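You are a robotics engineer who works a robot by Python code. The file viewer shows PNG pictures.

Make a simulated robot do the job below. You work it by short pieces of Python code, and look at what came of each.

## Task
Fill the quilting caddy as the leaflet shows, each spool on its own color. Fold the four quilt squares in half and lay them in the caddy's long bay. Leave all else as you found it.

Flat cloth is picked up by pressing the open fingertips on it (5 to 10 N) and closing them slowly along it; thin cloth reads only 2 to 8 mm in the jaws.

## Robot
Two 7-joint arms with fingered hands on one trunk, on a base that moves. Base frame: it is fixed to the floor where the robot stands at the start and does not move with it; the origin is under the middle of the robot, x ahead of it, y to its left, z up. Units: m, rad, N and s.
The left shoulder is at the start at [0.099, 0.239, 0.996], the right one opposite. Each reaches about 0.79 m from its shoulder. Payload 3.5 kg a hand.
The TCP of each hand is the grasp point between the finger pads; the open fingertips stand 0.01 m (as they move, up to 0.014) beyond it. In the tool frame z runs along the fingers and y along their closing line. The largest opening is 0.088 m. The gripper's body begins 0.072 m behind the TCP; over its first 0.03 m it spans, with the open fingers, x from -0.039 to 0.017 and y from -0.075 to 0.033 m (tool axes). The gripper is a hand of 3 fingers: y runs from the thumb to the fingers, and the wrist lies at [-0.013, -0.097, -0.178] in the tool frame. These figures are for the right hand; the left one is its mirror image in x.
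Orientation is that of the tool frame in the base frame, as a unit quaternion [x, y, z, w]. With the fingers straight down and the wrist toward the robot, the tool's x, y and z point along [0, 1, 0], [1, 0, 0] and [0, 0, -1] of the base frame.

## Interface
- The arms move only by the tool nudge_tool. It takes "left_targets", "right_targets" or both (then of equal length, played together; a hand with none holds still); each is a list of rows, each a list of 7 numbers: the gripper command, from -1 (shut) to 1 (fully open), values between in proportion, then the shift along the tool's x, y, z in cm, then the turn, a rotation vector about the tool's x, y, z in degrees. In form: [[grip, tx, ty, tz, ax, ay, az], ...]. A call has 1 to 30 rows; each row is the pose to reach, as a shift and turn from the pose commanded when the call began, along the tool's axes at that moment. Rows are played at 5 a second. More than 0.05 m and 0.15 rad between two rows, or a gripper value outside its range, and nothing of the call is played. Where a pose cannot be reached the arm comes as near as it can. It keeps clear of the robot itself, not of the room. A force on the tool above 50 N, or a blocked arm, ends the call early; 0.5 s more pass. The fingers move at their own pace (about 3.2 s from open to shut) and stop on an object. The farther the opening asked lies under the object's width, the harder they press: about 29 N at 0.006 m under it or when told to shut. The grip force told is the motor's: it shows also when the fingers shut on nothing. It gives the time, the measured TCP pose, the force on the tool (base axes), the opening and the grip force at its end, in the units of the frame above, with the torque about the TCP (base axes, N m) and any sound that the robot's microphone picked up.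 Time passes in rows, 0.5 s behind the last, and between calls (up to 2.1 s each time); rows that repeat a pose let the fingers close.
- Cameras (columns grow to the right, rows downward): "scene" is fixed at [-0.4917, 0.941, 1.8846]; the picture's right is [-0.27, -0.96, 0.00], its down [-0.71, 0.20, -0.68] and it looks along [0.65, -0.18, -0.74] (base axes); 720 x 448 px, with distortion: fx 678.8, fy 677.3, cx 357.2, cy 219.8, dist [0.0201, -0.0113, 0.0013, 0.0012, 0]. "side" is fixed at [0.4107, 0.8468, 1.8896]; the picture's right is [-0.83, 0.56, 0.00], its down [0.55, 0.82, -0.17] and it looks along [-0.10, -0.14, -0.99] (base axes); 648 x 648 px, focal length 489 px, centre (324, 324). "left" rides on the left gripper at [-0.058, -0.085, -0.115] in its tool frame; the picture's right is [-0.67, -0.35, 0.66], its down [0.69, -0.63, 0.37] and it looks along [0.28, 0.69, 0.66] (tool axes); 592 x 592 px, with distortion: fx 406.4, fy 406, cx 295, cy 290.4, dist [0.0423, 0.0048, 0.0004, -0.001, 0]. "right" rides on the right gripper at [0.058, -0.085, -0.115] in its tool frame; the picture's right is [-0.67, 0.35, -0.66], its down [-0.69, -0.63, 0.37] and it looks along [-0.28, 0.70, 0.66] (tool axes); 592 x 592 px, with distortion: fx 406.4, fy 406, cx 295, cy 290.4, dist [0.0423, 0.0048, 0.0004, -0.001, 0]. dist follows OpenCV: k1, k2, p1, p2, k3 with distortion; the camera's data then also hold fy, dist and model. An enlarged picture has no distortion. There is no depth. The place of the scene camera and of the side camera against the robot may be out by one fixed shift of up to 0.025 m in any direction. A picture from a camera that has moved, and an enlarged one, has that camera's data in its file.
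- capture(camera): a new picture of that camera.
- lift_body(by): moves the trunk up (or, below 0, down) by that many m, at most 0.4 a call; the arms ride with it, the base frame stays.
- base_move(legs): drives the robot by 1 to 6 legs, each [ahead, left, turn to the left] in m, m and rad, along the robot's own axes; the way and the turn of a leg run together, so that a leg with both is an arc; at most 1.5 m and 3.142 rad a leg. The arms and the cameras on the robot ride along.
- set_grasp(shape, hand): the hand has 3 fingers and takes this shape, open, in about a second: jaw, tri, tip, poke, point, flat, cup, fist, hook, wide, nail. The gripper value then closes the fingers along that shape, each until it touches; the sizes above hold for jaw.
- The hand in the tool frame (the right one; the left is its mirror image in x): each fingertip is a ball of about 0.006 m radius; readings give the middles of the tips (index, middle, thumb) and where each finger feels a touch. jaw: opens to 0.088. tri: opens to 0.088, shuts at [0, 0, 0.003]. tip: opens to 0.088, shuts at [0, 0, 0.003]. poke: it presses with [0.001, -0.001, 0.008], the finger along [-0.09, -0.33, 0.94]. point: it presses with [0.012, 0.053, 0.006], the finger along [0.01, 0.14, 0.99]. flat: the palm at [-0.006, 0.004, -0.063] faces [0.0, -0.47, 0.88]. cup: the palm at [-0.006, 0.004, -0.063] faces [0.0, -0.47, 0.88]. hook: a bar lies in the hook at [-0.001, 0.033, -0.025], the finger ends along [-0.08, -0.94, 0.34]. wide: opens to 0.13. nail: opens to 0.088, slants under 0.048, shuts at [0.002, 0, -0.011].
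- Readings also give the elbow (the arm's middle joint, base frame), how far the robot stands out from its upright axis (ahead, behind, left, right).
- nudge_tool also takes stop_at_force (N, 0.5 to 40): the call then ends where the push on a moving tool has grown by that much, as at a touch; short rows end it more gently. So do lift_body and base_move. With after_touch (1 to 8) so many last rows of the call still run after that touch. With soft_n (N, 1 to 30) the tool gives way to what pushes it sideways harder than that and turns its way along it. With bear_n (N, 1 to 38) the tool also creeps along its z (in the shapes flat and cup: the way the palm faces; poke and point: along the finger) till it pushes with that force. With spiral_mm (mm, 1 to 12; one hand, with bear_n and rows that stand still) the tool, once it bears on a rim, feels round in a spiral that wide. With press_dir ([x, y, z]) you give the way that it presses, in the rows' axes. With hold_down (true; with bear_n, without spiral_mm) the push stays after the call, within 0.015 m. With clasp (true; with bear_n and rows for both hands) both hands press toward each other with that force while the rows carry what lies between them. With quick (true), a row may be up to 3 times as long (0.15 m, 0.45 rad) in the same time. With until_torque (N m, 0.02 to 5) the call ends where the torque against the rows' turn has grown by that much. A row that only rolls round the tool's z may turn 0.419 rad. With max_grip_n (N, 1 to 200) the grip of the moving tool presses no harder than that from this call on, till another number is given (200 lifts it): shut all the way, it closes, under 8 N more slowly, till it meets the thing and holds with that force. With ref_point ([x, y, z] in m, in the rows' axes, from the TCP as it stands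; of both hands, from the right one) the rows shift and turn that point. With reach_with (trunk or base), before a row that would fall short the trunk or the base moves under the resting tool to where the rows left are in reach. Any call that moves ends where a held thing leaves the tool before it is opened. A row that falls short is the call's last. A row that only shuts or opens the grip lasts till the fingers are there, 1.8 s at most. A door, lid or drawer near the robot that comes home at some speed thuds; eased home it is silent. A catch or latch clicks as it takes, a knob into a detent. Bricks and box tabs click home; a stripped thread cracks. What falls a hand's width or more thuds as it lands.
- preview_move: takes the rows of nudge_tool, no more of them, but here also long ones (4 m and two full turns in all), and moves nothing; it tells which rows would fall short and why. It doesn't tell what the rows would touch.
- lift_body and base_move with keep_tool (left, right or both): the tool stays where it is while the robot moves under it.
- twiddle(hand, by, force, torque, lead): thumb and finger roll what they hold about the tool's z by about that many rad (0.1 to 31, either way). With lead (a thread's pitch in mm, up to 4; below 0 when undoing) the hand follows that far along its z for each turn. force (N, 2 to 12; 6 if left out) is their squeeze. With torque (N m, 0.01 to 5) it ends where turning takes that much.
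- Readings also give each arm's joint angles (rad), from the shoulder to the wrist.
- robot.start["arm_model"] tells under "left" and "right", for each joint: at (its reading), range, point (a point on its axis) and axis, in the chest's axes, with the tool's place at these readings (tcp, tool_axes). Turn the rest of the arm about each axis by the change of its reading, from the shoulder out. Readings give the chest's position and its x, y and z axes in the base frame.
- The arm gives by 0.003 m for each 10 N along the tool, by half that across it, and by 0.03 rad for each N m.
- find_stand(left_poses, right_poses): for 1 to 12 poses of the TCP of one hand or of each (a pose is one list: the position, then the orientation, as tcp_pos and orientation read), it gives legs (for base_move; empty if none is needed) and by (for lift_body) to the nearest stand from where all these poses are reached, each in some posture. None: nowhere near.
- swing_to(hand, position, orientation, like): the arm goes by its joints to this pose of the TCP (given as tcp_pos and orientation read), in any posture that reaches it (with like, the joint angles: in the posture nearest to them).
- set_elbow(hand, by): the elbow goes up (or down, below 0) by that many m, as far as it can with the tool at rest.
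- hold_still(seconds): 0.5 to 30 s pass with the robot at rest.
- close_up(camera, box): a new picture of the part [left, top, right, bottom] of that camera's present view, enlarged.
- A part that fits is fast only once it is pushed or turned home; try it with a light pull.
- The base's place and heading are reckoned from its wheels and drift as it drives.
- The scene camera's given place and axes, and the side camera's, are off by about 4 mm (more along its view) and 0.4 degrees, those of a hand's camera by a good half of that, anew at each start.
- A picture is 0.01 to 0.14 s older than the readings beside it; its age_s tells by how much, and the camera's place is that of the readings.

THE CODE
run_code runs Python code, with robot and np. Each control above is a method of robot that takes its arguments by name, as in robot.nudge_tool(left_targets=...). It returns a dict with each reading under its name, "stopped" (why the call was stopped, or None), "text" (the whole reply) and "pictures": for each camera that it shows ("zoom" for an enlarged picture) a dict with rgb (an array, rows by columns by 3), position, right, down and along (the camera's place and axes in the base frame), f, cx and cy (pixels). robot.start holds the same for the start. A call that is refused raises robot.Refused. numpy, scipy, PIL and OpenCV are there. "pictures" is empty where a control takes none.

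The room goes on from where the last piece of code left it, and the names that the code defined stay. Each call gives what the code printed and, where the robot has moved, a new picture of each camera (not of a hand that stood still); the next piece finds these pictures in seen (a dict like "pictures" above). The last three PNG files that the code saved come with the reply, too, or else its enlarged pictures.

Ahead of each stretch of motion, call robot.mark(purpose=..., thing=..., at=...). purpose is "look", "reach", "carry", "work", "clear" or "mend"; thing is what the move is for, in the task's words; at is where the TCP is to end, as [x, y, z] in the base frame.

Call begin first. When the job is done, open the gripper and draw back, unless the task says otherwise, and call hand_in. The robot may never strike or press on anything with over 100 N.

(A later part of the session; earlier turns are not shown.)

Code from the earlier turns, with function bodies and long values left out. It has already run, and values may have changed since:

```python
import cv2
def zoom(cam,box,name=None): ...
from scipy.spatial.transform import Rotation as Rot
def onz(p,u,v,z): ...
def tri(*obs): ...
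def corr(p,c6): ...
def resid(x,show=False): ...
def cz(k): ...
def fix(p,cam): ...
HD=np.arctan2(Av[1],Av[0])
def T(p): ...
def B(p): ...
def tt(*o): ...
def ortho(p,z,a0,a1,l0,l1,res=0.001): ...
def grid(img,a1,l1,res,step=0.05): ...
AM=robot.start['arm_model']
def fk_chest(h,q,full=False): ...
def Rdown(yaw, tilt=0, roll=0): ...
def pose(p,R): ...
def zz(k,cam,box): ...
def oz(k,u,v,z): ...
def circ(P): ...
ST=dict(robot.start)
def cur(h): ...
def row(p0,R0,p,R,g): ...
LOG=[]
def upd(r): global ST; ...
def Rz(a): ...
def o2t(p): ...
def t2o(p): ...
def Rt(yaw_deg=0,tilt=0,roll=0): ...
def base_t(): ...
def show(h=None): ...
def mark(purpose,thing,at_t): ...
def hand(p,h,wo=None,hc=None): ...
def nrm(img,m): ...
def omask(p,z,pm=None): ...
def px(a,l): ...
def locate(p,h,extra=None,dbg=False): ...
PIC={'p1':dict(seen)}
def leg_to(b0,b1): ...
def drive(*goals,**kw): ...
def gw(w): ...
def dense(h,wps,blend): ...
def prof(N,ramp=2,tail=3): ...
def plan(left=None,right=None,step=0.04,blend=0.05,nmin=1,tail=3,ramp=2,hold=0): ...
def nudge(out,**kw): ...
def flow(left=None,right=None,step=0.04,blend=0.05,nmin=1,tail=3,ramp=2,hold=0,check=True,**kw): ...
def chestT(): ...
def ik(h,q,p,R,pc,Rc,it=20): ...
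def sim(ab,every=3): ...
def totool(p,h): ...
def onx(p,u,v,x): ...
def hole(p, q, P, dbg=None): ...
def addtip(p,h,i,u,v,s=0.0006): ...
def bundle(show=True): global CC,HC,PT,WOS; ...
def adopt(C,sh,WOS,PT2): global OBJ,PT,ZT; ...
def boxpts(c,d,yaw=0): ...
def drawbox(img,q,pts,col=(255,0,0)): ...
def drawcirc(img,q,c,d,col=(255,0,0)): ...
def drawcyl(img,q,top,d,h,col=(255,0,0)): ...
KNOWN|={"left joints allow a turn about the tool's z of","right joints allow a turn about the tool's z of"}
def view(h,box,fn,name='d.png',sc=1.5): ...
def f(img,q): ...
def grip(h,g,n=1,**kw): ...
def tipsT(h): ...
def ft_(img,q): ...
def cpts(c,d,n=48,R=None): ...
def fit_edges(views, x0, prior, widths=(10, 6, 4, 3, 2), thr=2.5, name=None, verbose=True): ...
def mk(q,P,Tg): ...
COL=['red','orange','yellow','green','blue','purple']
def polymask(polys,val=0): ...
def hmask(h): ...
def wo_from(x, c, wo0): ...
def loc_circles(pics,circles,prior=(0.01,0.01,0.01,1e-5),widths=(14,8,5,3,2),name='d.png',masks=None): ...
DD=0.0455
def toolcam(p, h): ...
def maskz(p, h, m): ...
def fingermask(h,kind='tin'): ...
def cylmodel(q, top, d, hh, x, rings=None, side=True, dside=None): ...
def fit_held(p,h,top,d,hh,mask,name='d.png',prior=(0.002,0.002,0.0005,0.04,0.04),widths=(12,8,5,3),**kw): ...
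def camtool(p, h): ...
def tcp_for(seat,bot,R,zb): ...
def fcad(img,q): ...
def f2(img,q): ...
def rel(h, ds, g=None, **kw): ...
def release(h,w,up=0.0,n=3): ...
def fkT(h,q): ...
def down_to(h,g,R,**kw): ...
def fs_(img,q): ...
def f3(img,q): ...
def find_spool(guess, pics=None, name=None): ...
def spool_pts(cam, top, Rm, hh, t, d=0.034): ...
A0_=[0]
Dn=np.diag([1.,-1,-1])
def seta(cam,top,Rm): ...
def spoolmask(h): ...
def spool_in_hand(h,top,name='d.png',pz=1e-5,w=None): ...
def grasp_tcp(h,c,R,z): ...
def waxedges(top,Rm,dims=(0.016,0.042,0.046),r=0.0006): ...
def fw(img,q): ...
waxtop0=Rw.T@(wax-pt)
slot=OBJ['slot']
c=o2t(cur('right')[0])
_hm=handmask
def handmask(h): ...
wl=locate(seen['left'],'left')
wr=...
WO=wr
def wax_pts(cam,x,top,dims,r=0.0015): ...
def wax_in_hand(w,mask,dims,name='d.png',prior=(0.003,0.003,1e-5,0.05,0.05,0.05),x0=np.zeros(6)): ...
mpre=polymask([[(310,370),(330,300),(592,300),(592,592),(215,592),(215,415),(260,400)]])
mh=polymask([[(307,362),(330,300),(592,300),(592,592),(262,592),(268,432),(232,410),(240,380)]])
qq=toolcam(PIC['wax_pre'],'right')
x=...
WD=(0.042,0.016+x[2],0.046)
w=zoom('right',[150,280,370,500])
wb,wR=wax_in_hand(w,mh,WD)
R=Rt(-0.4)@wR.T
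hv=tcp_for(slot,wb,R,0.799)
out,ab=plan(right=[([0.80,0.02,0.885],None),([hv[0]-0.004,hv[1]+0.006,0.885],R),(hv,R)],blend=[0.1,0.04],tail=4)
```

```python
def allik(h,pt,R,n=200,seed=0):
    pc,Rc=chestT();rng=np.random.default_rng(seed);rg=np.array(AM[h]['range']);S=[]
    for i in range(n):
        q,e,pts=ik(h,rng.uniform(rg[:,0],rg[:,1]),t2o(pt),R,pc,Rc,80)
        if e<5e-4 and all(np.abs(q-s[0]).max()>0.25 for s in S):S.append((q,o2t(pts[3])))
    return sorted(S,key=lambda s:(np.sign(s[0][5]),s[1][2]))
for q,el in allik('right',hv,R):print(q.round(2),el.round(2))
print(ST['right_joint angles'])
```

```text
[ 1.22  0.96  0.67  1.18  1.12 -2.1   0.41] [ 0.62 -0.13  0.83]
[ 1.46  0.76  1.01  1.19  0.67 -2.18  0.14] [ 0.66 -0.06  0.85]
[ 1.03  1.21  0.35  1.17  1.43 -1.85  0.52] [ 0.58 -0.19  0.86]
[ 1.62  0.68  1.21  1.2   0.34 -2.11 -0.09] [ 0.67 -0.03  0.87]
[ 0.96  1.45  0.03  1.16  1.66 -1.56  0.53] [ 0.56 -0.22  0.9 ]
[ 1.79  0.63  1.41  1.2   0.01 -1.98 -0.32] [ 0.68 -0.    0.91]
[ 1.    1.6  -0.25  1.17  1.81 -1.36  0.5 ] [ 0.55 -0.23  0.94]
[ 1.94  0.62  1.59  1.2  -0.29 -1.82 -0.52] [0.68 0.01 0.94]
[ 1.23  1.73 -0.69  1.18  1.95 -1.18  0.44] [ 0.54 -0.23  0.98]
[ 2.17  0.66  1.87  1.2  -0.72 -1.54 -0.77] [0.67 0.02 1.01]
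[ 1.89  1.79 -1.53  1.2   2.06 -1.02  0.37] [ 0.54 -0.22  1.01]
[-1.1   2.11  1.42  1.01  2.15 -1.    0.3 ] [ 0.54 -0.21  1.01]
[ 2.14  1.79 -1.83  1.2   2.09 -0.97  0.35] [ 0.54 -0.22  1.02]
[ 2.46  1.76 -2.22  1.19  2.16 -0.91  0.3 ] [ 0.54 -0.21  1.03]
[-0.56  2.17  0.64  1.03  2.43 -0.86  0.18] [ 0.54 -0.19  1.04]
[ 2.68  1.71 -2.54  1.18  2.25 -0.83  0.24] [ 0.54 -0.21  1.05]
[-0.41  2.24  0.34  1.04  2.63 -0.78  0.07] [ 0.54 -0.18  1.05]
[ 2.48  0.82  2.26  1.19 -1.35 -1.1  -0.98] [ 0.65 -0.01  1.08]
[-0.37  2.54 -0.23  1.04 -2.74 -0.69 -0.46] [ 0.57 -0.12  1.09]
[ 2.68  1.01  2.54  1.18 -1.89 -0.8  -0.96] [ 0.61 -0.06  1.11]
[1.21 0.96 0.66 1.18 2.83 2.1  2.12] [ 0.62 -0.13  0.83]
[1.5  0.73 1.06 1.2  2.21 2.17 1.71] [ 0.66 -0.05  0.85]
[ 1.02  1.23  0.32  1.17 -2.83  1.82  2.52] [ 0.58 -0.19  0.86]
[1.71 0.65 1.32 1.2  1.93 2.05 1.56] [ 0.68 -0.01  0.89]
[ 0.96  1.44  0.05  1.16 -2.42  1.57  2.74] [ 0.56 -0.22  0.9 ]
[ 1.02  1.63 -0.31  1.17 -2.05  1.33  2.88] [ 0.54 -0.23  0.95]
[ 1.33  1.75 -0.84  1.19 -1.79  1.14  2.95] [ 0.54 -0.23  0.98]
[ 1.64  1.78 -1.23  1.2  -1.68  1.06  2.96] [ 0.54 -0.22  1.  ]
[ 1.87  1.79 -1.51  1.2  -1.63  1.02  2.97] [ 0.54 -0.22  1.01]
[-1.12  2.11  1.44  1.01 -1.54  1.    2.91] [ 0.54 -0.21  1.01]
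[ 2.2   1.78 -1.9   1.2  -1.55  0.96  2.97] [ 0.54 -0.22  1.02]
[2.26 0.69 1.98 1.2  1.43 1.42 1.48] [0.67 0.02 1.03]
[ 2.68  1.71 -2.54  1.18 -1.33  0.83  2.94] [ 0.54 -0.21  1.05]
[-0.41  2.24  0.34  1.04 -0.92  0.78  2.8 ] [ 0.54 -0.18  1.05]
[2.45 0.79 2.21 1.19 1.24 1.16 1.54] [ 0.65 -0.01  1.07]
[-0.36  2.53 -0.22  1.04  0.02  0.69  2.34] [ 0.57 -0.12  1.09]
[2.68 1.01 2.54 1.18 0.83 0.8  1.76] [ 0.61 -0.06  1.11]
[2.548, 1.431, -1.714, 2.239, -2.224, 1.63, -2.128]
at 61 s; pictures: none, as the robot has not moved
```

```python
def chest_at(b):
    pc,Rc=chestT();x,y,hd=ST['robot x, y, heading'];loc=Rz(-hd)@(pc-[x,y,0]);Rl=Rz(-hd)@Rc
    o=t2o([b[0],b[1],0]);h2=HD-WO[2]+np.radians(b[2]);return o+Rz(h2)@loc,Rz(h2)@Rl
QN={'right':[2.3,0.9,-1.65,1.5,-2.1,1.3,-2.3],'left':[2.0,1.0,-1.3,1.5,1.9,-1.2,0.6]}
def tryik(h,b,pt,yaw):
    pc,Rc=chest_at(b);q,e,pts=ik(h,QN[h],t2o(pt),Rt(yaw),pc,Rc,100);print(h,b,np.round(pt,3),yaw,'q',q.round(2),'elbow',o2t(pts[3]).round(2),'err %.3f'%e)
for b in[(0.18,0.10,0),(0.18,0.05,0),(0.18,0.0,0),(0.17,0.06,10)]:
    tryik('right',b,[0.93,-0.213,0.837],0);tryik('right',b,[0.93,-0.213,0.813],0)
for b in[(0.16,0.21,15),(0.18,0.28,0),(0.18,0.33,0),(0.17,0.27,8)]:
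    for y in(20,):tryik('right',b,[0.759,0.4745,0.775],y)
    tryik('right',b,[0.87,-0.214,0.81],-40)
for b in[(0.18,0.2,0),(0.18,0.15,0),(0.17,0.2,-10)]:
    tryik('left',b,[0.807,-0.017,0.87],-40);tryik('left',b,[0.832,0.698,0.803],0)
```

```text
right (0.18, 0.1, 0) [ 0.93  -0.213  0.837] 0 q [ 2.16  1.28 -1.67  1.3  -1.88  1.1  -2.88] elbow [ 0.56 -0.32  1.02] err 0.000
right (0.18, 0.1, 0) [ 0.93  -0.213  0.813] 0 q [ 2.11  1.27 -1.67  1.32 -1.89  1.05 -2.83] elbow [ 0.56 -0.33  1.01] err 0.000
right (0.18, 0.05, 0) [ 0.93  -0.213  0.837] 0 q [ 2.18  1.2  -1.67  1.34 -1.95  1.13 -2.74] elbow [ 0.58 -0.36  1.03] err 0.000
right (0.18, 0.05, 0) [ 0.93  -0.213  0.813] 0 q [ 2.14  1.2  -1.68  1.36 -1.97  1.08 -2.69] elbow [ 0.58 -0.36  1.02] err 0.000
right (0.18, 0.0, 0) [ 0.93  -0.213  0.837] 0 q [ 2.21  1.11 -1.68  1.35 -2.01  1.17 -2.64] elbow [ 0.59 -0.38  1.03] err 0.000
right (0.18, 0.0, 0) [ 0.93  -0.213  0.813] 0 q [ 2.17  1.1  -1.68  1.37 -2.03  1.13 -2.59] elbow [ 0.59 -0.38  1.02] err 0.000
right (0.17, 0.06, 10) [ 0.93  -0.213  0.837] 0 q [ 2.18  1.52 -1.73  1.47 -1.95  1.12 -2.77] elbow [ 0.57 -0.35  1.03] err 0.000
right (0.17, 0.06, 10) [ 0.93  -0.213  0.813] 0 q [ 2.14  1.52 -1.74  1.49 -1.96  1.06 -2.71] elbow [ 0.58 -0.35  1.02] err 0.000
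right (0.16, 0.21, 15) [0.759 0.474 0.775] 20 q [ 2.3   0.43 -1.7   1.34 -2.24  1.35 -2.06] elbow [0.64 0.15 1.02] err 0.000
right (0.16, 0.21, 15) [ 0.87  -0.214  0.81 ] -40 q [ 2.29  1.89 -1.97  1.58 -2.3   1.36 -2.31] elbow [ 0.51 -0.23  1.02] err 0.000
right (0.18, 0.28, 0) [0.759 0.474 0.775] 20 q [ 2.33  0.24 -1.64  1.3  -2.22  1.29 -2.13] elbow [0.62 0.15 1.02] err 0.000
right (0.18, 0.28, 0) [ 0.87  -0.214  0.81 ] -40 q [ 2.17  1.53 -1.85  1.36 -2.15  1.24 -2.37] elbow [ 0.5  -0.19  1.02] err 0.000
right (0.18, 0.33, 0) [0.759 0.474 0.775] 20 q [ 2.33  0.41 -1.65  1.52 -2.26  1.29 -2.07] elbow [0.63 0.16 1.03] err 0.000
right (0.18, 0.33, 0) [ 0.87  -0.214  0.81 ] -40 q [ 2.13  1.54 -1.85  1.21 -2.03  1.16 -2.52] elbow [ 0.5  -0.15  1.02] err 0.000
right (0.17, 0.27, 8) [0.759 0.474 0.775] 20 q [ 2.31  0.43 -1.68  1.45 -2.26  1.33 -2.05] elbow [0.64 0.15 1.03] err 0.000
right (0.17, 0.27, 8) [ 0.87  -0.214  0.81 ] -40 q [ 2.2   1.75 -1.91  1.43 -2.17  1.25 -2.39] elbow [ 0.5  -0.19  1.02] err 0.000
left (0.18, 0.2, 0) [ 0.807 -0.017  0.87 ] -40 q [ 2.32  0.19 -1.35  0.89  1.85 -1.29  0.94] elbow [0.61 0.31 1.02] err 0.000
left (0.18, 0.2, 0) [0.832 0.698 0.803] 0 q [ 1.7   1.74 -1.33  1.43  2.   -0.98  0.39] elbow [0.45 0.71 1.  ] err 0.000
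left (0.18, 0.15, 0) [ 0.807 -0.017  0.87 ] -40 q [ 2.29  0.39 -1.37  1.16  1.82 -1.29  1.02] elbow [0.63 0.32 1.02] err 0.000
left (0.18, 0.15, 0) [0.832 0.698 0.803] 0 q [ 1.67  1.72 -1.32  1.24  2.16 -1.    0.16] elbow [0.45 0.66 0.99] err 0.000
left (0.17, 0.2, -10) [ 0.807 -0.017  0.87 ] -40 q [ 2.27  0.53 -1.41  1.22  1.8  -1.32  1.12] elbow [0.65 0.33 1.03] err 0.000
left (0.17, 0.2, -10) [0.832 0.698 0.803] 0 q [ 1.68  2.   -1.48  1.44  2.16 -0.88  0.21] elbow [0.45 0.68 1.02] err 0.000
at 61 s; pictures: none, as the robot has not moved
```

```python
r=drive((0.18,0.045,0))
def cap(h): return robot.capture(camera=h)['pictures'][h]
def reloc(h='left',other=None):
    global WO
    WO=locate(cap(h),h)
reloc('left')
pr_=cap('right');WO=loc_circles([(pr_,'right')],[(OBJ['disc_'+c],DD) for c in COL],prior=(0.01,0.01,0.003,1e-5),masks=[polymask([[(160,375),(250,305),(330,240),(400,205),(592,250),(592,592),(560,592),(440,420),(345,462),(230,445)]])],name=None)
R=Rt(-0.4)@wR.T;hv=tcp_for(slot,wb,R,0.799)
r=flow(right=[([hv[0]-0.004,hv[1]+0.002,0.885],R),(hv,R)],blend=0.04,tail=4);print(hv)
def fslot(img,q):
    drawbox(img,q,boxpts(slot,(0.0255,0.054,0.0136)));drawbox(img,q,boxpts(slot,(0.0175,0.0445,0.0001)),(0,255,0))
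w,q=view('right',[110,300,330,520],fslot)
```

```text
t 62.9 stopped None base [0.1803 0.0492] -0.18 chest [0.283 0.052 0.938]
left [0.7012 0.4508 0.889 ] yaw -25.8 zaxis [-0.002 -0.007 -1.   ] w 0.0261 gf 11.9 F [-3.6  0.2 -0.1] elbow [0.338 0.569 1.033] q [ 1.87  2.12 -1.23  1.96  2.36 -1.21  0.19]
right [ 0.7229 -0.1298  0.886 ] yaw -8.5 zaxis [ 0.002 -0.004 -1.   ] w 0.0082 gf 11.8 F [1.3 0.6 0.5] elbow [ 0.504 -0.393  1.088] q [ 2.55  1.43 -1.71  2.24 -2.22  1.63 -2.13]
left corr 0.97 n 7078 at [0.696 0.391] shift vs WO mm [-1.1  0.1] dth deg 0.22
edges 101 of 288 median px 0.49 inliers 101
at [ 0.807 -0.053] dA dL mm [-1.1 -0.5] dth deg 0.00 dz mm -0.0
{'left_touch': [[-0.0038, 0.015, 0.0027], [0.0063, 0.0131, 0.0028], [-0.0002, -0.0173, 0.0017]], 'right_touch': [[0.006, 0.0064, 0.0039], [-0.0098, 0.0068, 0.0025], [0.0004, -0.0097, 0.0029]]}
rows 10
t 66.0 stopped None base [0.1795 0.047 ] 0.15 chest [0.283 0.048 0.938]
right [ 0.9276 -0.2152  0.8371] yaw 0.5 zaxis [ 0.035  0.003 -0.999] w 0.0086 gf 12.0 F [ 1.6  1.9 -0.8] elbow [ 0.567 -0.366  1.029] q [ 2.18  1.24 -1.66  1.41 -1.99  1.1  -2.7 ]
[ 0.9277 -0.2126  0.8372]
at 66 s; pictures: scene, right, left, side, d.png
```

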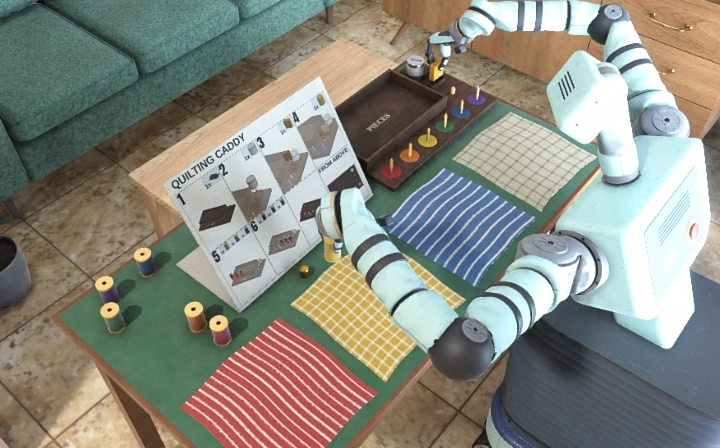

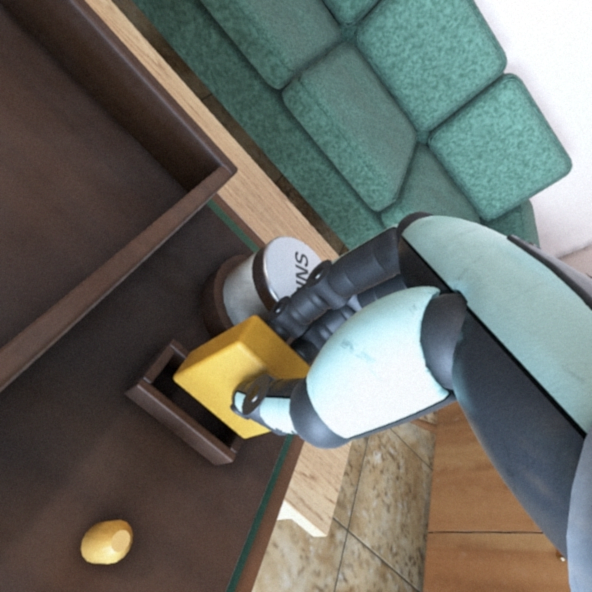

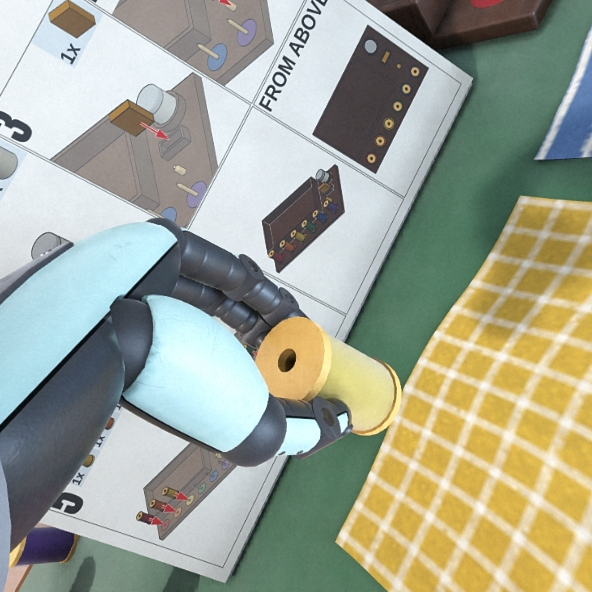

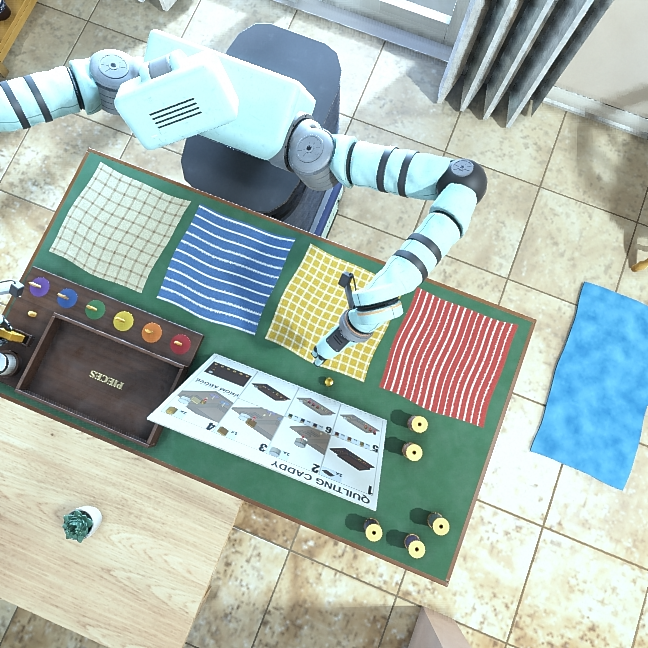

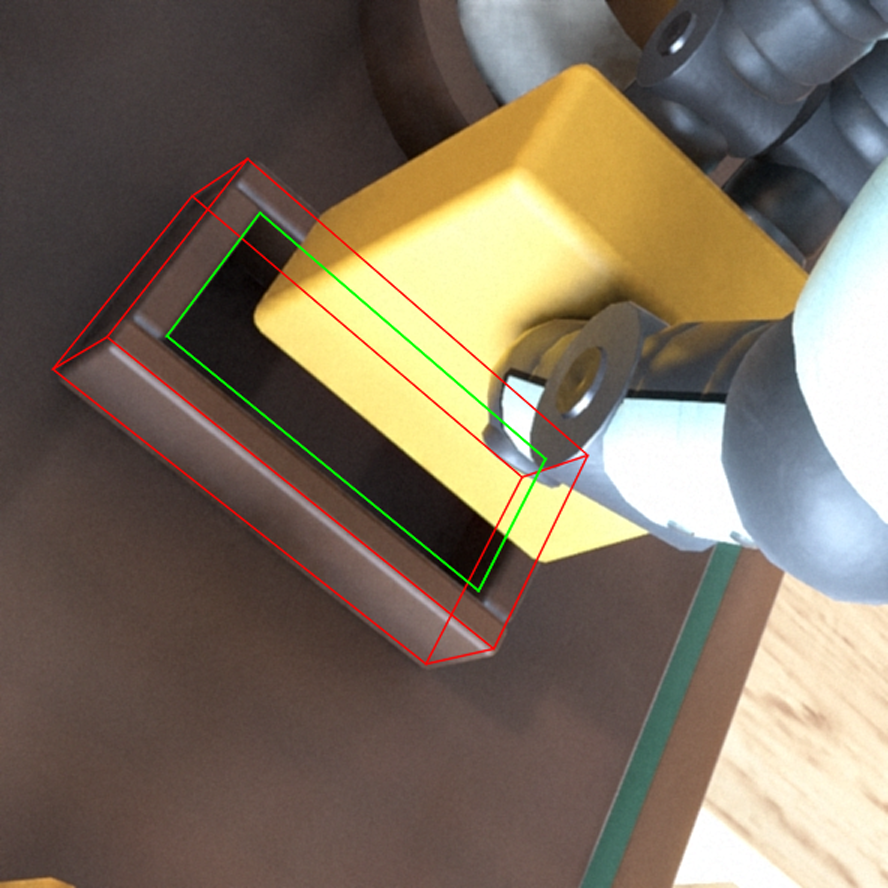

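```python
PIC['p12']=dict(seen)
w2=zoom('right',[150,280,370,500]);wb,wR=wax_in_hand(w2,mh,WD,name=None)
pt,Rw=camtool(w2,'right');b_=pt+Rw@wb;Ro=Rw@wR;print('bottom',b_,'slot',slot,'yaw',np.degrees(np.arctan2(Ro[1,1],Ro[0,1])),'axis',Ro[:,2])
def f2(img,q):
    drawbox(img,q,boxpts(b_+[0,0,0.046],(0.016,0.042,0.046),np.arctan2(Ro[1,1],Ro[0,1])),(0,255,0));drawbox(img,q,boxpts(slot,(0.0175,0.0445,0.0001)))
view('scene',[400,50,470,100],f2,'d1.png',1.2);view('side',[0,310,55,365],f2,'d2.png',1.2);
```

```text
edges 79 of 80 median px 0.23 inliers 78
shift [0.4 2.1 0. ] rot [2.  0.2 0.2] bottom [-0.002  -0.0012  0.0382]
bottom [ 0.9283 -0.2163  0.7985] slot [ 0.9278 -0.2145  0.7887] yaw 0.30944466847986984 axis [ 0.0005  0.0078 -0.9999]
at 66 s; pictures: d1.png, d2.png
```

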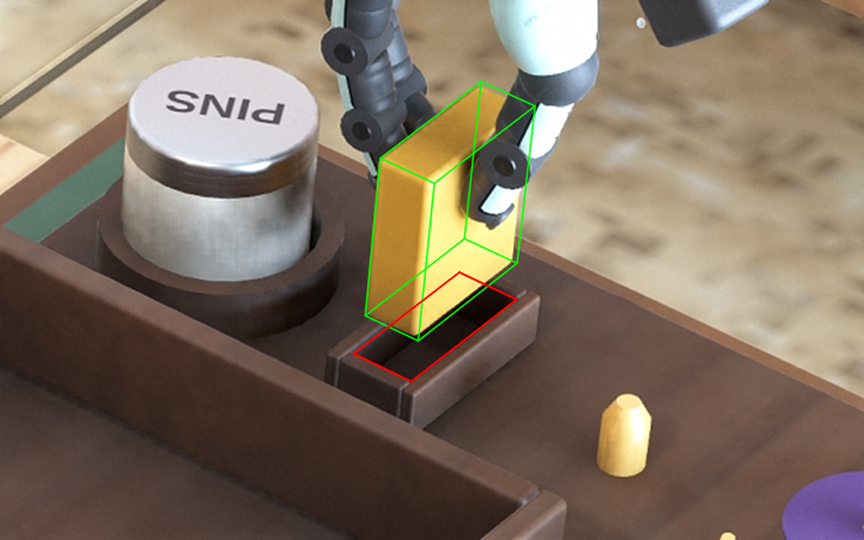

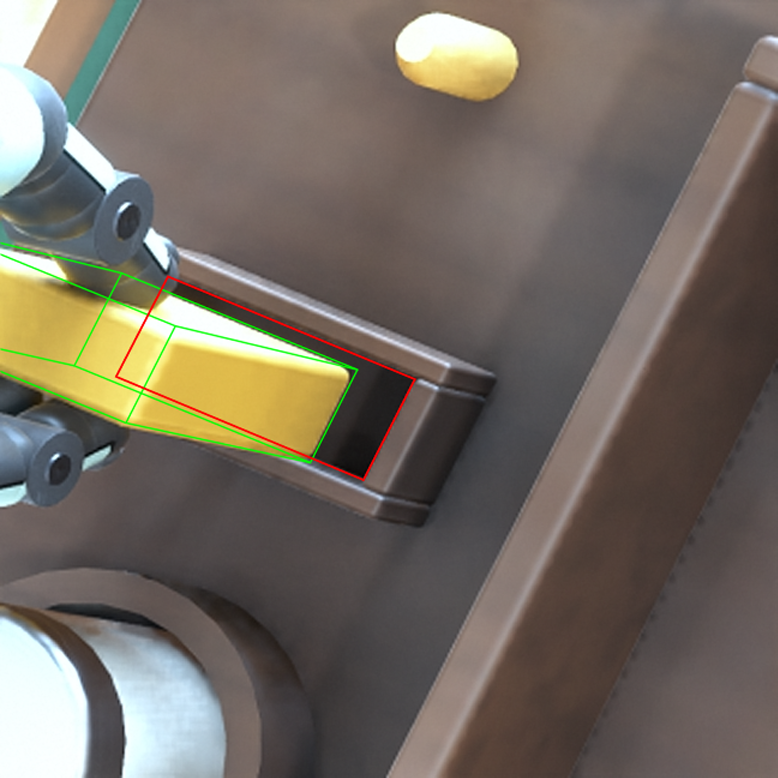

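```python
d=slot-b_
r=rel('right',[[d[0],d[1],-z] for z in(0.003,0.006,0.009,0.013,0.017,0.021,0.024,0.026)],stop_at_force=7)
```

```text
{'left_touch': [[-0.0043, 0.0146, 0.0025], [0.0079, 0.0132, 0.0033], [-0.0004, -0.0171, 0.0018]], 'right_touch': [[0.0056, 0.0064, 0.0041], [-0.0084, 0.0063, 0.0029], [0.0014, -0.0104, 0.0038]]}
t 67.9 stopped None base [0.1795 0.047 ] 0.15 chest [0.282 0.048 0.937]
right [ 0.9267 -0.2128  0.8131] yaw 0.5 zaxis [ 0.039  0.003 -0.999] w 0.0086 gf 12.1 F [0.  0.2 4.8] elbow [ 0.569 -0.366  1.023] q [ 2.17  1.23 -1.71  1.43 -2.    1.03 -2.62]
at 68 s; pictures: scene, right, side
```

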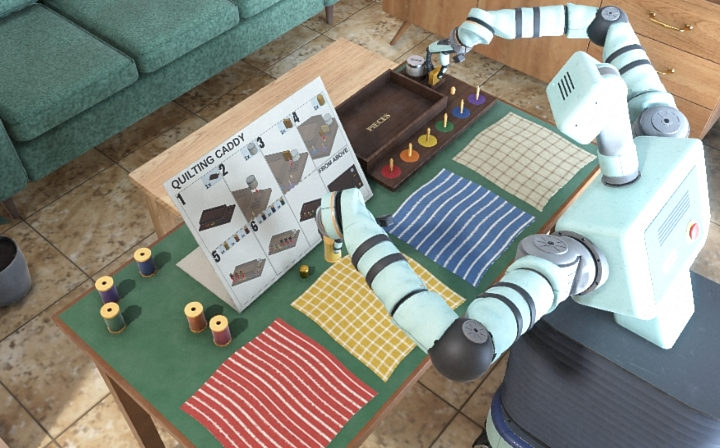

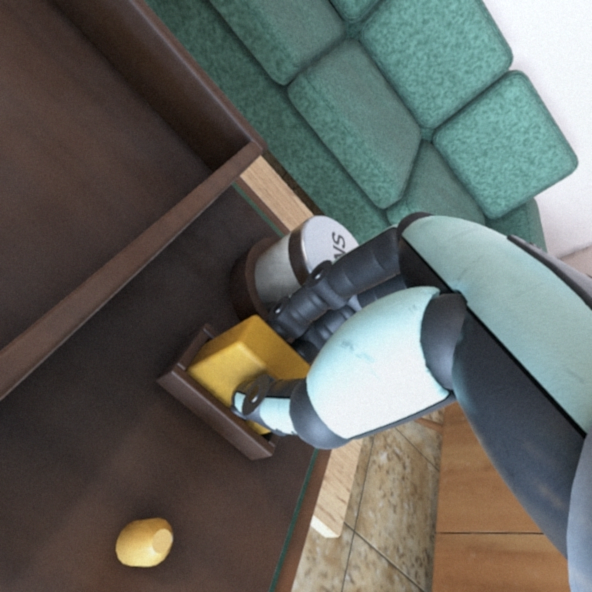

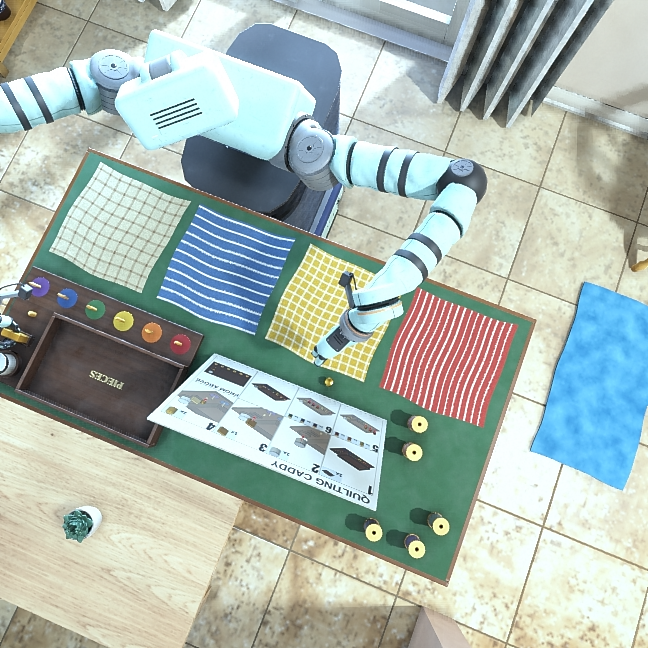

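```python
ka=zoom('scene',[405,40,475,90]);kb=zoom('side',[0,305,60,365]);kc=zoom('scene',[225,215,365,315])
def tl(P): 
    p,R=cur('right');return R.T@(t2o(P)-p)
print(camtool(cap('right'),'right')[0])
```

```text
[ 0.9274 -0.2119  0.8127]
at 68 s; pictures: 164_zoom.png, 165_zoom.png, 166_zoom.png
```

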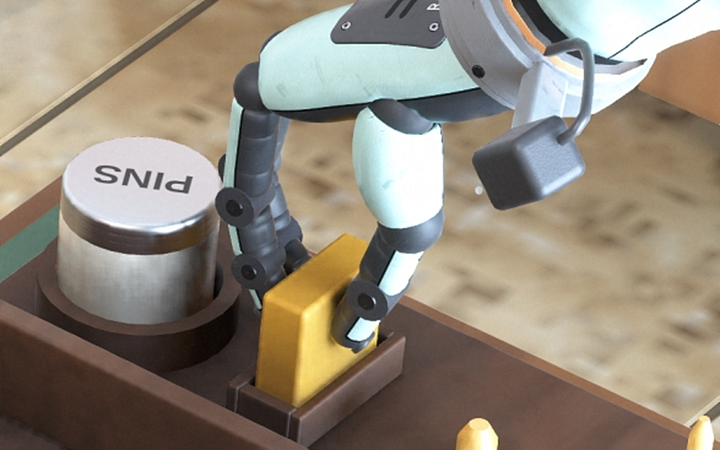

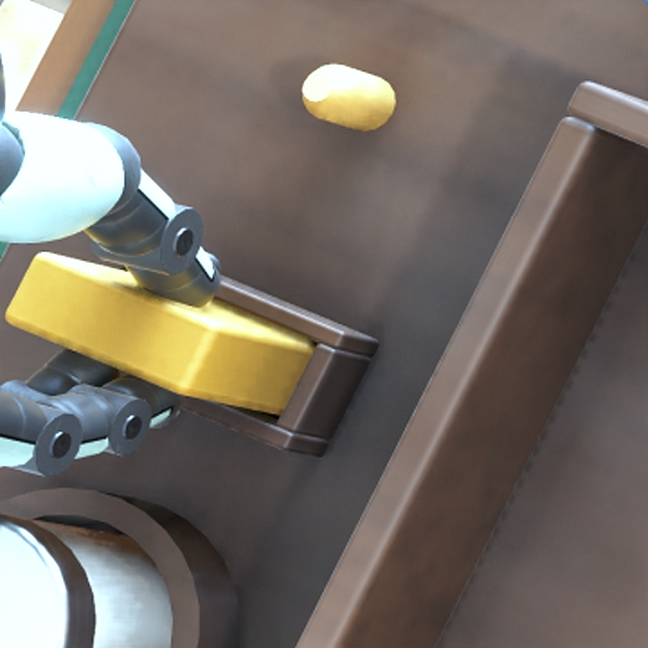

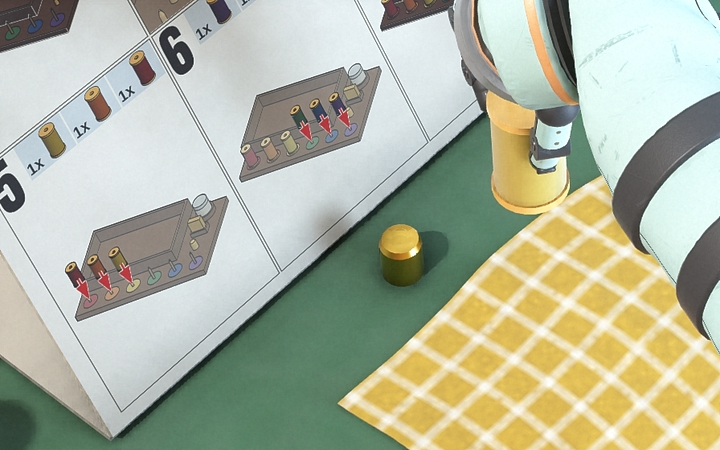

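```python
qa,qb=fix(ka,'scene'),fix(kb,'side')
for n,p,q in[('DIP',(247,272),(132,427)),('PIP',(234,207),(61,445)),('thumbIP',(366,302),(183,240))]:
    P,e=tri((qa,*p),(qb,*q));print(n,tl(T(P)).round(4),e)
print(ST['right_fingertips'])
LF=[tt(('leaf_scene',450,20),('leaf_side',17,291))[0],tt(('leaf_scene',168,213),('leaf_side',588,517))[0],tt(('leaf_scene',306,443),('leaf_side',615,293))[0],tt(('leaf_scene',545,236),('leaf_side',187,127))[0]];print(np.array(LF))
qc=fix(kc,'scene');print('foot line',[T(onz(qc,u,v,0.762)).round(4) for u,v in[(112,437),(290,277),(380,202),(470,122)]])
```

```text
DIP [ 0.0138  0.0191 -0.007 ] [0.0002, 0.0002]
PIP [ 0.0155  0.0257 -0.0275] [0.0001, 0.0001]
thumbIP [ 0.0082 -0.0191 -0.0124] [0.0003, 0.0003]
[[0.0058, 0.0093, 0.0039], [-0.0092, 0.0098, 0.003], [0.0007, -0.0135, 0.0032]]
[[0.9487 0.2065 1.0214]
 [0.9402 0.6283 1.0253]
 [0.7894 0.6262 0.7671]
 [0.7962 0.2058 0.7597]]
foot line [array([0.7911, 0.6263, 0.762 ]), array([0.794 , 0.5126, 0.762 ]), array([0.7931, 0.4537, 0.762 ]), array([0.7943, 0.39  , 0.762 ])]
at 68 s; pictures: none, as the robot has not moved
```

```python
for b in[(0.18,0.28,0),(0.18,0.31,0)]:
    tryik('right',b,[0.759,0.4745,0.776],58);tryik('right',b,[0.759,0.4745,0.85],58);tryik('right',b,[0.87,-0.214,0.85],-50);tryik('right',b,[0.87,-0.214,0.79],-50)
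c=o2t(cur('right')[0]);mark('clear','wax block',[0.70,0.10,0.865])
out,ab=plan(right=[([c[0],c[1],0.872],None,gw(0.022)),([0.70,0.10,0.865],Rt(40),gw(0.031))],blend=0.025);print(robot.preview_move(**out)['text']);sim(ab,5)
```

```text
right (0.18, 0.28, 0) [0.759 0.474 0.776] 58 q [ 2.22  0.35 -1.54  1.29 -1.87  0.95 -2.9 ] elbow [0.63 0.11 0.99] err 0.000
right (0.18, 0.28, 0) [0.759 0.474 0.85 ] 58 q [ 2.4   0.39 -1.58  1.24 -1.62  0.99 -2.97] elbow [0.62 0.12 1.05] err 0.011
right (0.18, 0.28, 0) [ 0.87  -0.214  0.85 ] -50 q [ 2.29  1.48 -1.88  1.3  -2.21  1.45 -2.34] elbow [ 0.51 -0.18  1.04] err 0.000
right (0.18, 0.28, 0) [ 0.87  -0.214  0.79 ] -50 q [ 2.16  1.47 -1.88  1.34 -2.22  1.32 -2.19] elbow [ 0.52 -0.19  1.02] err 0.000
right (0.18, 0.31, 0) [0.759 0.474 0.776] 58 q [ 2.21  0.46 -1.55  1.41 -1.89  0.94 -2.87] elbow [0.64 0.11 1.  ] err 0.000
right (0.18, 0.31, 0) [0.759 0.474 0.85 ] 58 q [ 2.37  0.49 -1.55  1.36 -1.69  1.01 -2.97] elbow [0.63 0.11 1.05] err 0.004
right (0.18, 0.31, 0) [ 0.87  -0.214  0.85 ] -50 q [ 2.26  1.49 -1.88  1.22 -2.17  1.4  -2.41] elbow [ 0.51 -0.16  1.04] err 0.000
right (0.18, 0.31, 0) [ 0.87  -0.214  0.79 ] -50 q [ 2.13  1.49 -1.87  1.26 -2.17  1.27 -2.26] elbow [ 0.51 -0.16  1.02] err 0.000
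every row is in reach
right fingertips at the last pose, as now bent (base frame): [[0.524, 0.479, 0.859], [0.539, 0.474, 0.86], [0.522, 0.455, 0.86]]
right 0 [ 0.927 -0.213  0.826] elbow [ 0.572 -0.364  1.026] q [ 2.19  1.23 -1.71  1.41 -1.98  1.05 -2.65] err 0.000
right 5 [ 0.846 -0.101  0.869] elbow [ 0.563 -0.356  1.059] q [ 2.34  1.23 -1.67  1.74 -2.    1.17 -2.59] err 0.000
right 10 [0.734 0.054 0.866] elbow [ 0.593 -0.289  1.079] q [ 2.41  0.98 -1.58  1.97 -2.02  1.18 -2.43] err 0.000
right 13 [0.7   0.1   0.865] elbow [ 0.602 -0.255  1.083] q [ 2.43  0.87 -1.55  1.97 -2.02  1.18 -2.4 ] err 0.000
at 68 s; pictures: scene, side
```

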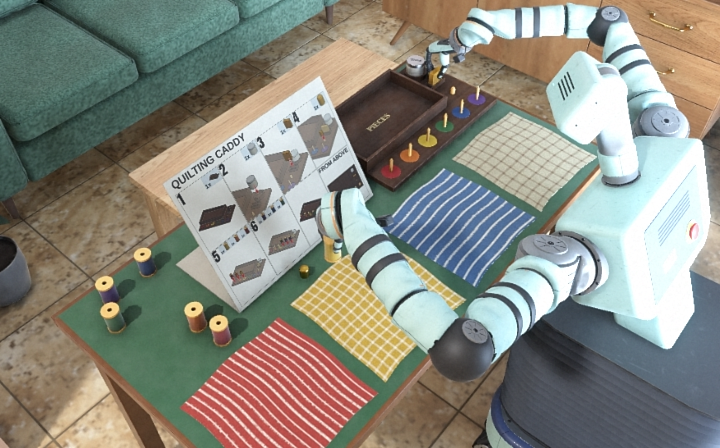

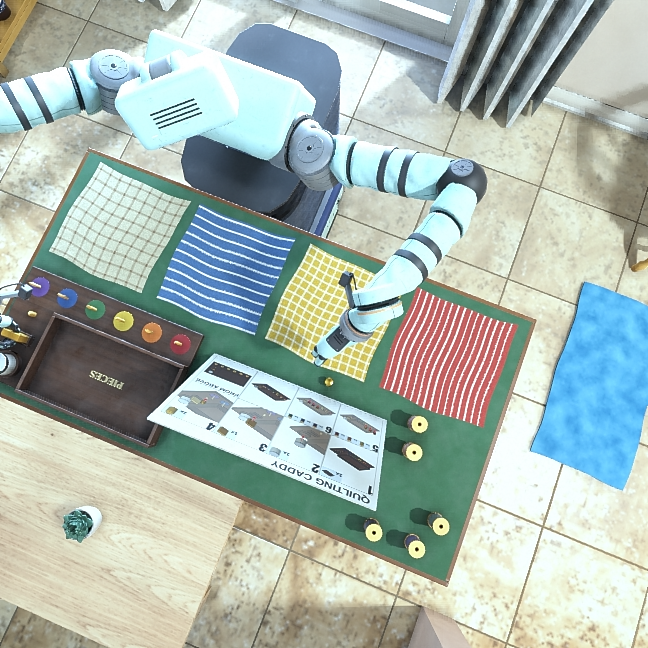

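```python
release('right',0.022);print(ST['right_grip_width'],ST.get('right_touch'))
c=o2t(cur('right')[0])
r=flow(right=[([c[0],c[1],0.872],None),([0.70,0.12,0.86],Rt(40),gw(0.031))],blend=0.025)
th=OBJ['thimble'];mark('reach','thimble',[th[0],th[1],0.776])
r=drive((0.18,0.30,0))
```

```text
{'left_mean force': [-0.56, -0.07, 0.16], 'left_touch': [[-0.0043, 0.015, 0.0034], [0.0069, 0.0129, 0.0027], [-0.0016, -0.0173, 0.0022]], 'right_mean force': [0.36, 0.49, 2.93]}
0.0187 [[0.0056, 0.0064, 0.0041], [-0.0084, 0.0063, 0.0029], [0.0014, -0.0104, 0.0038]]
{'left_touch': [[-0.0036, 0.0147, 0.0029], [0.008, 0.0122, 0.0027], [0.0, -0.018, 0.0018]]}
rows 14
t 72.5 stopped None base [0.1795 0.047 ] 0.15 chest [0.283 0.049 0.937]
right [0.7    0.1207 0.8592] yaw 40.0 zaxis [ 0.    -0.006 -1.   ] w 0.0257 gf 0.0 F [1.8 0.1 0.4] elbow [ 0.606 -0.235  1.082] q [ 2.43  0.8  -1.54  1.93 -2.05  1.2  -2.37]
t 74.9 stopped None base [0.1788 0.2946] -0.65 chest [0.283 0.292 0.937]
left [0.7017 0.6884 0.8906] yaw -26.1 zaxis [-0.001 -0.002 -1.   ] w 0.0257 gf 11.9 F [-2.3  1.4  0.6] elbow [0.34  0.81  1.032] q [ 1.87  2.12 -1.23  1.96  2.36 -1.21  0.2 ]
right [0.7007 0.36   0.8591] yaw 39.4 zaxis [ 0.    -0.003 -1.   ] w 0.0257 gf 0.1 F [1.9 2.3 0.3] elbow [0.603 0.005 1.082] q [ 2.43  0.81 -1.54  1.94 -2.05  1.2  -2.37]
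at 75 s; pictures: scene, right, left, side
```

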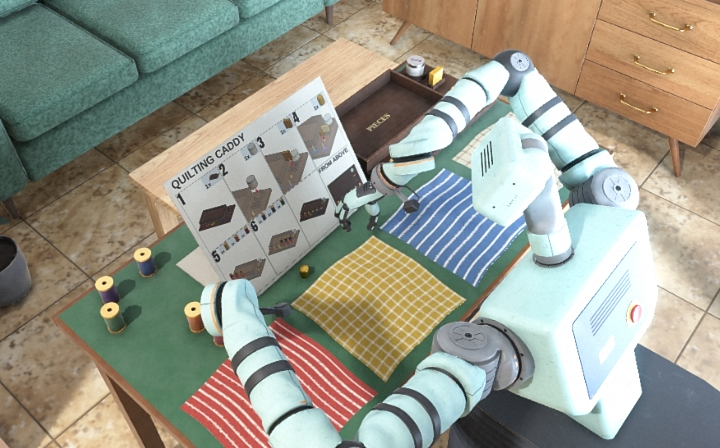

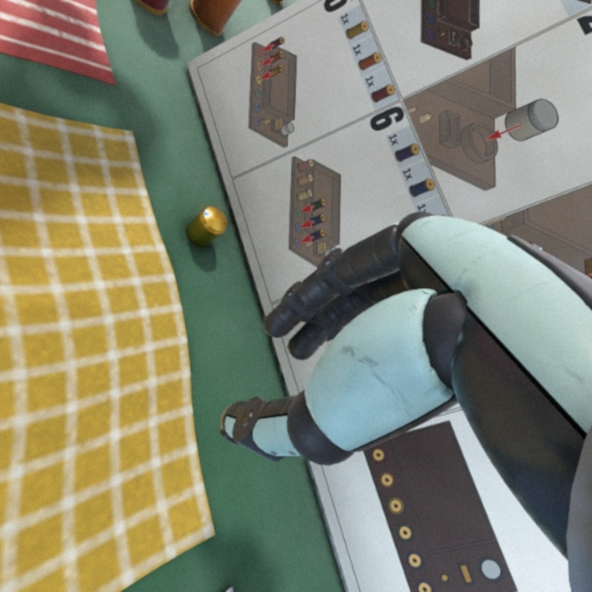

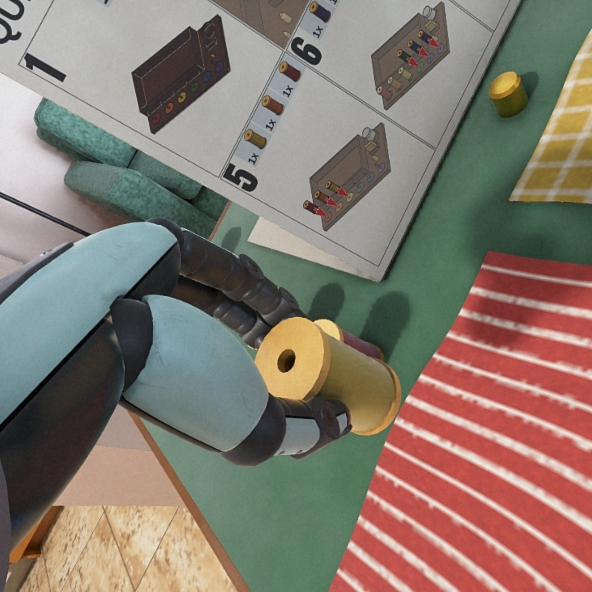

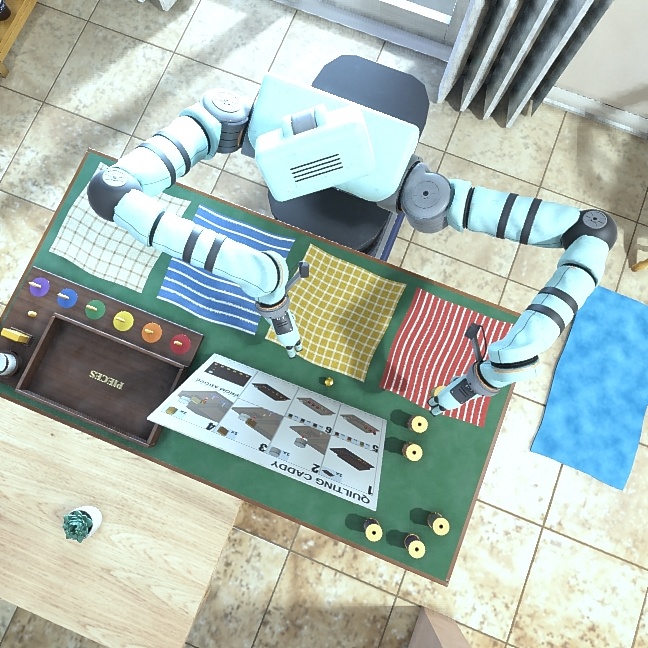

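```python
def upd(r):
    for k in list(ST):
        if 'touch' in k or 'mean force' in k: del ST[k]
    for k,v in r.items():
        if k not in('pictures','text'): ST[k]=v
    LOG.append({k:v for k,v in r.items() if k!='pictures'})
    return r
KNOWN|={'left_touch','right_touch','left_mean force','right_mean force'}
PIC['p13']=dict(seen)
WO=locate(seen['right'],'right')
def grasp_tcp(h,c,R,z):
    off=R@(np.array([0.0015,0.0,0]) if h=='right' else np.array([-0.0012,-0.001,0]));p=o2t(t2o(c)+off);p[2]=z;return p
R=Rt(50);g=grasp_tcp('right',th,R,0.776)
r=flow(right=[([g[0]-0.005,g[1]-0.008,0.83],R,gw(0.035)),([g[0],g[1],0.803],R)],blend=0.02,step=0.03,tail=4)
def fth(img,q):
    drawcirc(img,q,th,0.0165);drawcyl(img,q,th-[0,0,0.003],0.0195,0.020)
w,q=view('right',[160,290,340,470],fth);print(ST['right_fingertips'])
```

```text
right corr 0.94 n 8735 at [0.694 0.468] shift vs WO mm [1.1 3.9] dth deg 0.22
rows 8
t 76.8 stopped None base [0.1806 0.2965] -0.43 chest [0.285 0.295 0.937]
right [0.7588 0.4759 0.8033] yaw 50.0 zaxis [ 0.    -0.003 -1.   ] w 0.0308 gf 0.2 F [ 0.8  2.7 -1. ] elbow [0.629 0.116 1.021] q [ 2.3   0.41 -1.54  1.39 -1.94  1.03 -2.7 ]
[[0.0048, 0.0244, 0.0039], [-0.0103, 0.0232, 0.0033], [-0.0003, -0.024, 0.0035]]
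at 77 s; pictures: scene, right, side, d.png
```

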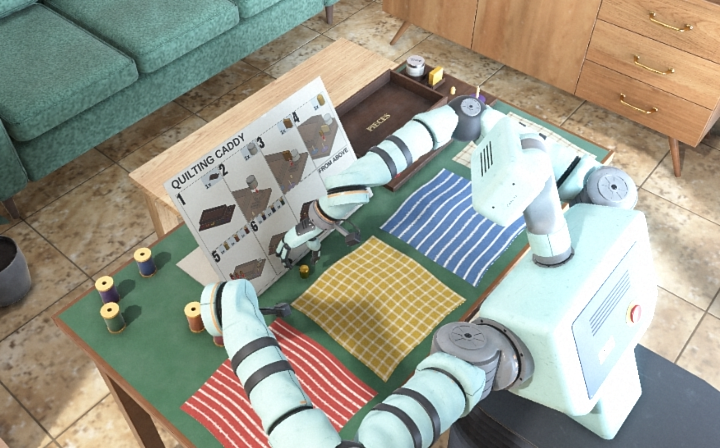

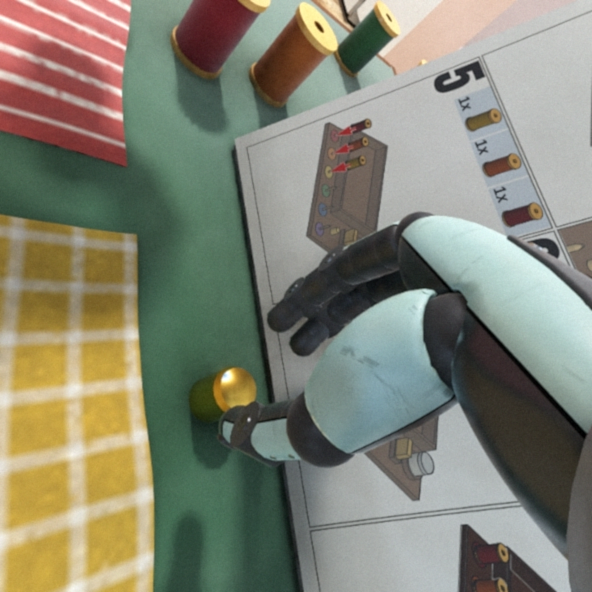

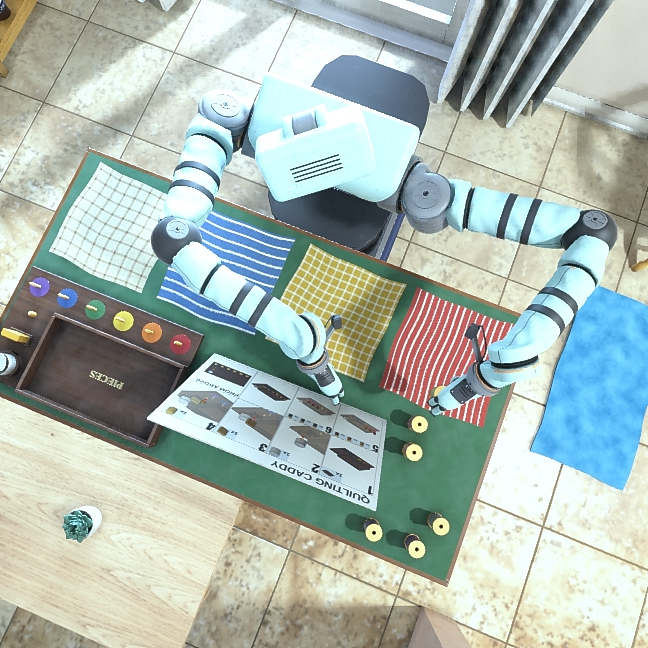

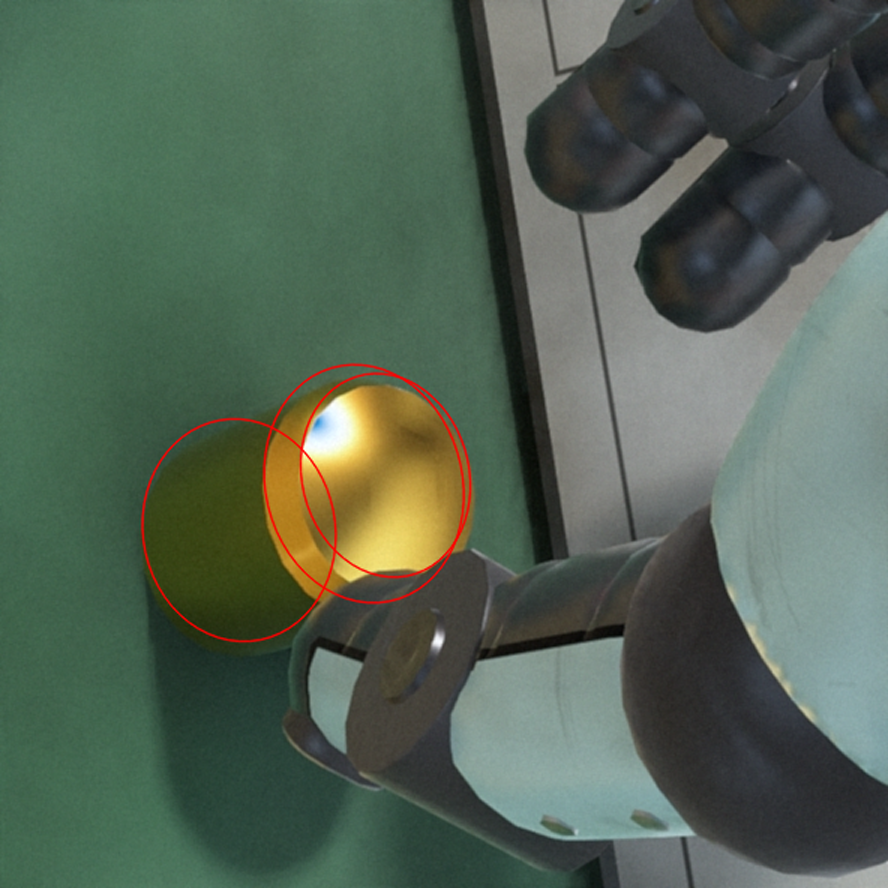

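```python
def th_pts(cam,top,Rm,dims=(0.0165,0.0195,0.003,0.023)):
    P=[];Tg=[];a0=A0_[0]
    for z,dd,a in[(0,dims[0],np.linspace(0,2*np.pi,36,endpoint=False)),(dims[2],dims[1],a0+np.linspace(-1.3,1.3,20)),(dims[3],dims[1],a0+np.linspace(-1.4,1.4,30))]:
        P.append(np.c_[dd/2*np.cos(a),dd/2*np.sin(a),0*a+z]);Tg.append(np.c_[-np.sin(a),np.cos(a),0*a])
    for a in(a0-1.47,a0+1.47):
        z=np.linspace(0.005,0.021,10);P.append(np.c_[dims[1]/2*np.cos(a)+0*z,dims[1]/2*np.sin(a)+0*z,z]);Tg.append(np.tile([0,0,1.],(10,1)))
    return np.concatenate(P)@Rm.T+top,np.concatenate(Tg)@Rm.T
t0=B(th);seta(q['position'],t0,Dn);m=maskz(w,'right',polymask([[(217,435),(224,412),(240,403),(260,400),(300,400),(300,470),(225,470)]]))
x=fit_edges([(w['rgb'],m,lambda x:mk(q,*th_pts(q['position'],t0+[x[0],x[1],0],Dn,np.array([0.0165,0.0195,0.003,0.023])+x[2:])))],np.zeros(6),(0.003,0.003,0.0005,0.0005,0.0005,0.0005),(14,8,5,3),thr=1.5,name='d1.png')
TD=np.array([0.0165,0.0195,0.003,0.023])+x[2:];d=T([x[0],x[1],0]);print(d,TD)
WO=wo_from([-d[0],-d[1],0],th,WO)
pt,Rw=camtool(w,'right');R=Rt(50);g=grasp_tcp('right',th,R,0.776);dd=g-pt;print(pt,g,dd)
r=rel('right',[[dd[0]*min(1,s*3),dd[1]*min(1,s*3),dd[2]*s] for s in(0.18,0.36,0.54,0.72,0.88,1)],stop_at_force=6)
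w,q=view('right',[170,280,350,460],fth)
```

```text
edges 86 of 106 median px 0.23 inliers 83
[-0.0001 -0.0012  0.    ] [0.017  0.0195 0.0033 0.0232]
[0.7593 0.4776 0.8028] [0.7582 0.4755 0.776 ] [-0.0012 -0.0022 -0.0268]
t 78.5 stopped None base [0.1807 0.2978] -0.43 chest [0.285 0.297 0.937]
right [0.7572 0.4745 0.7762] yaw 50.0 zaxis [ 0.    -0.003 -1.   ] w 0.0308 gf 0.1 F [1.9 1.1 2.2] elbow [0.633 0.116 1.008] q [ 2.26  0.41 -1.57  1.41 -2.    0.99 -2.64]
at 79 s; pictures: scene, right, side, d1.png, d.png
```

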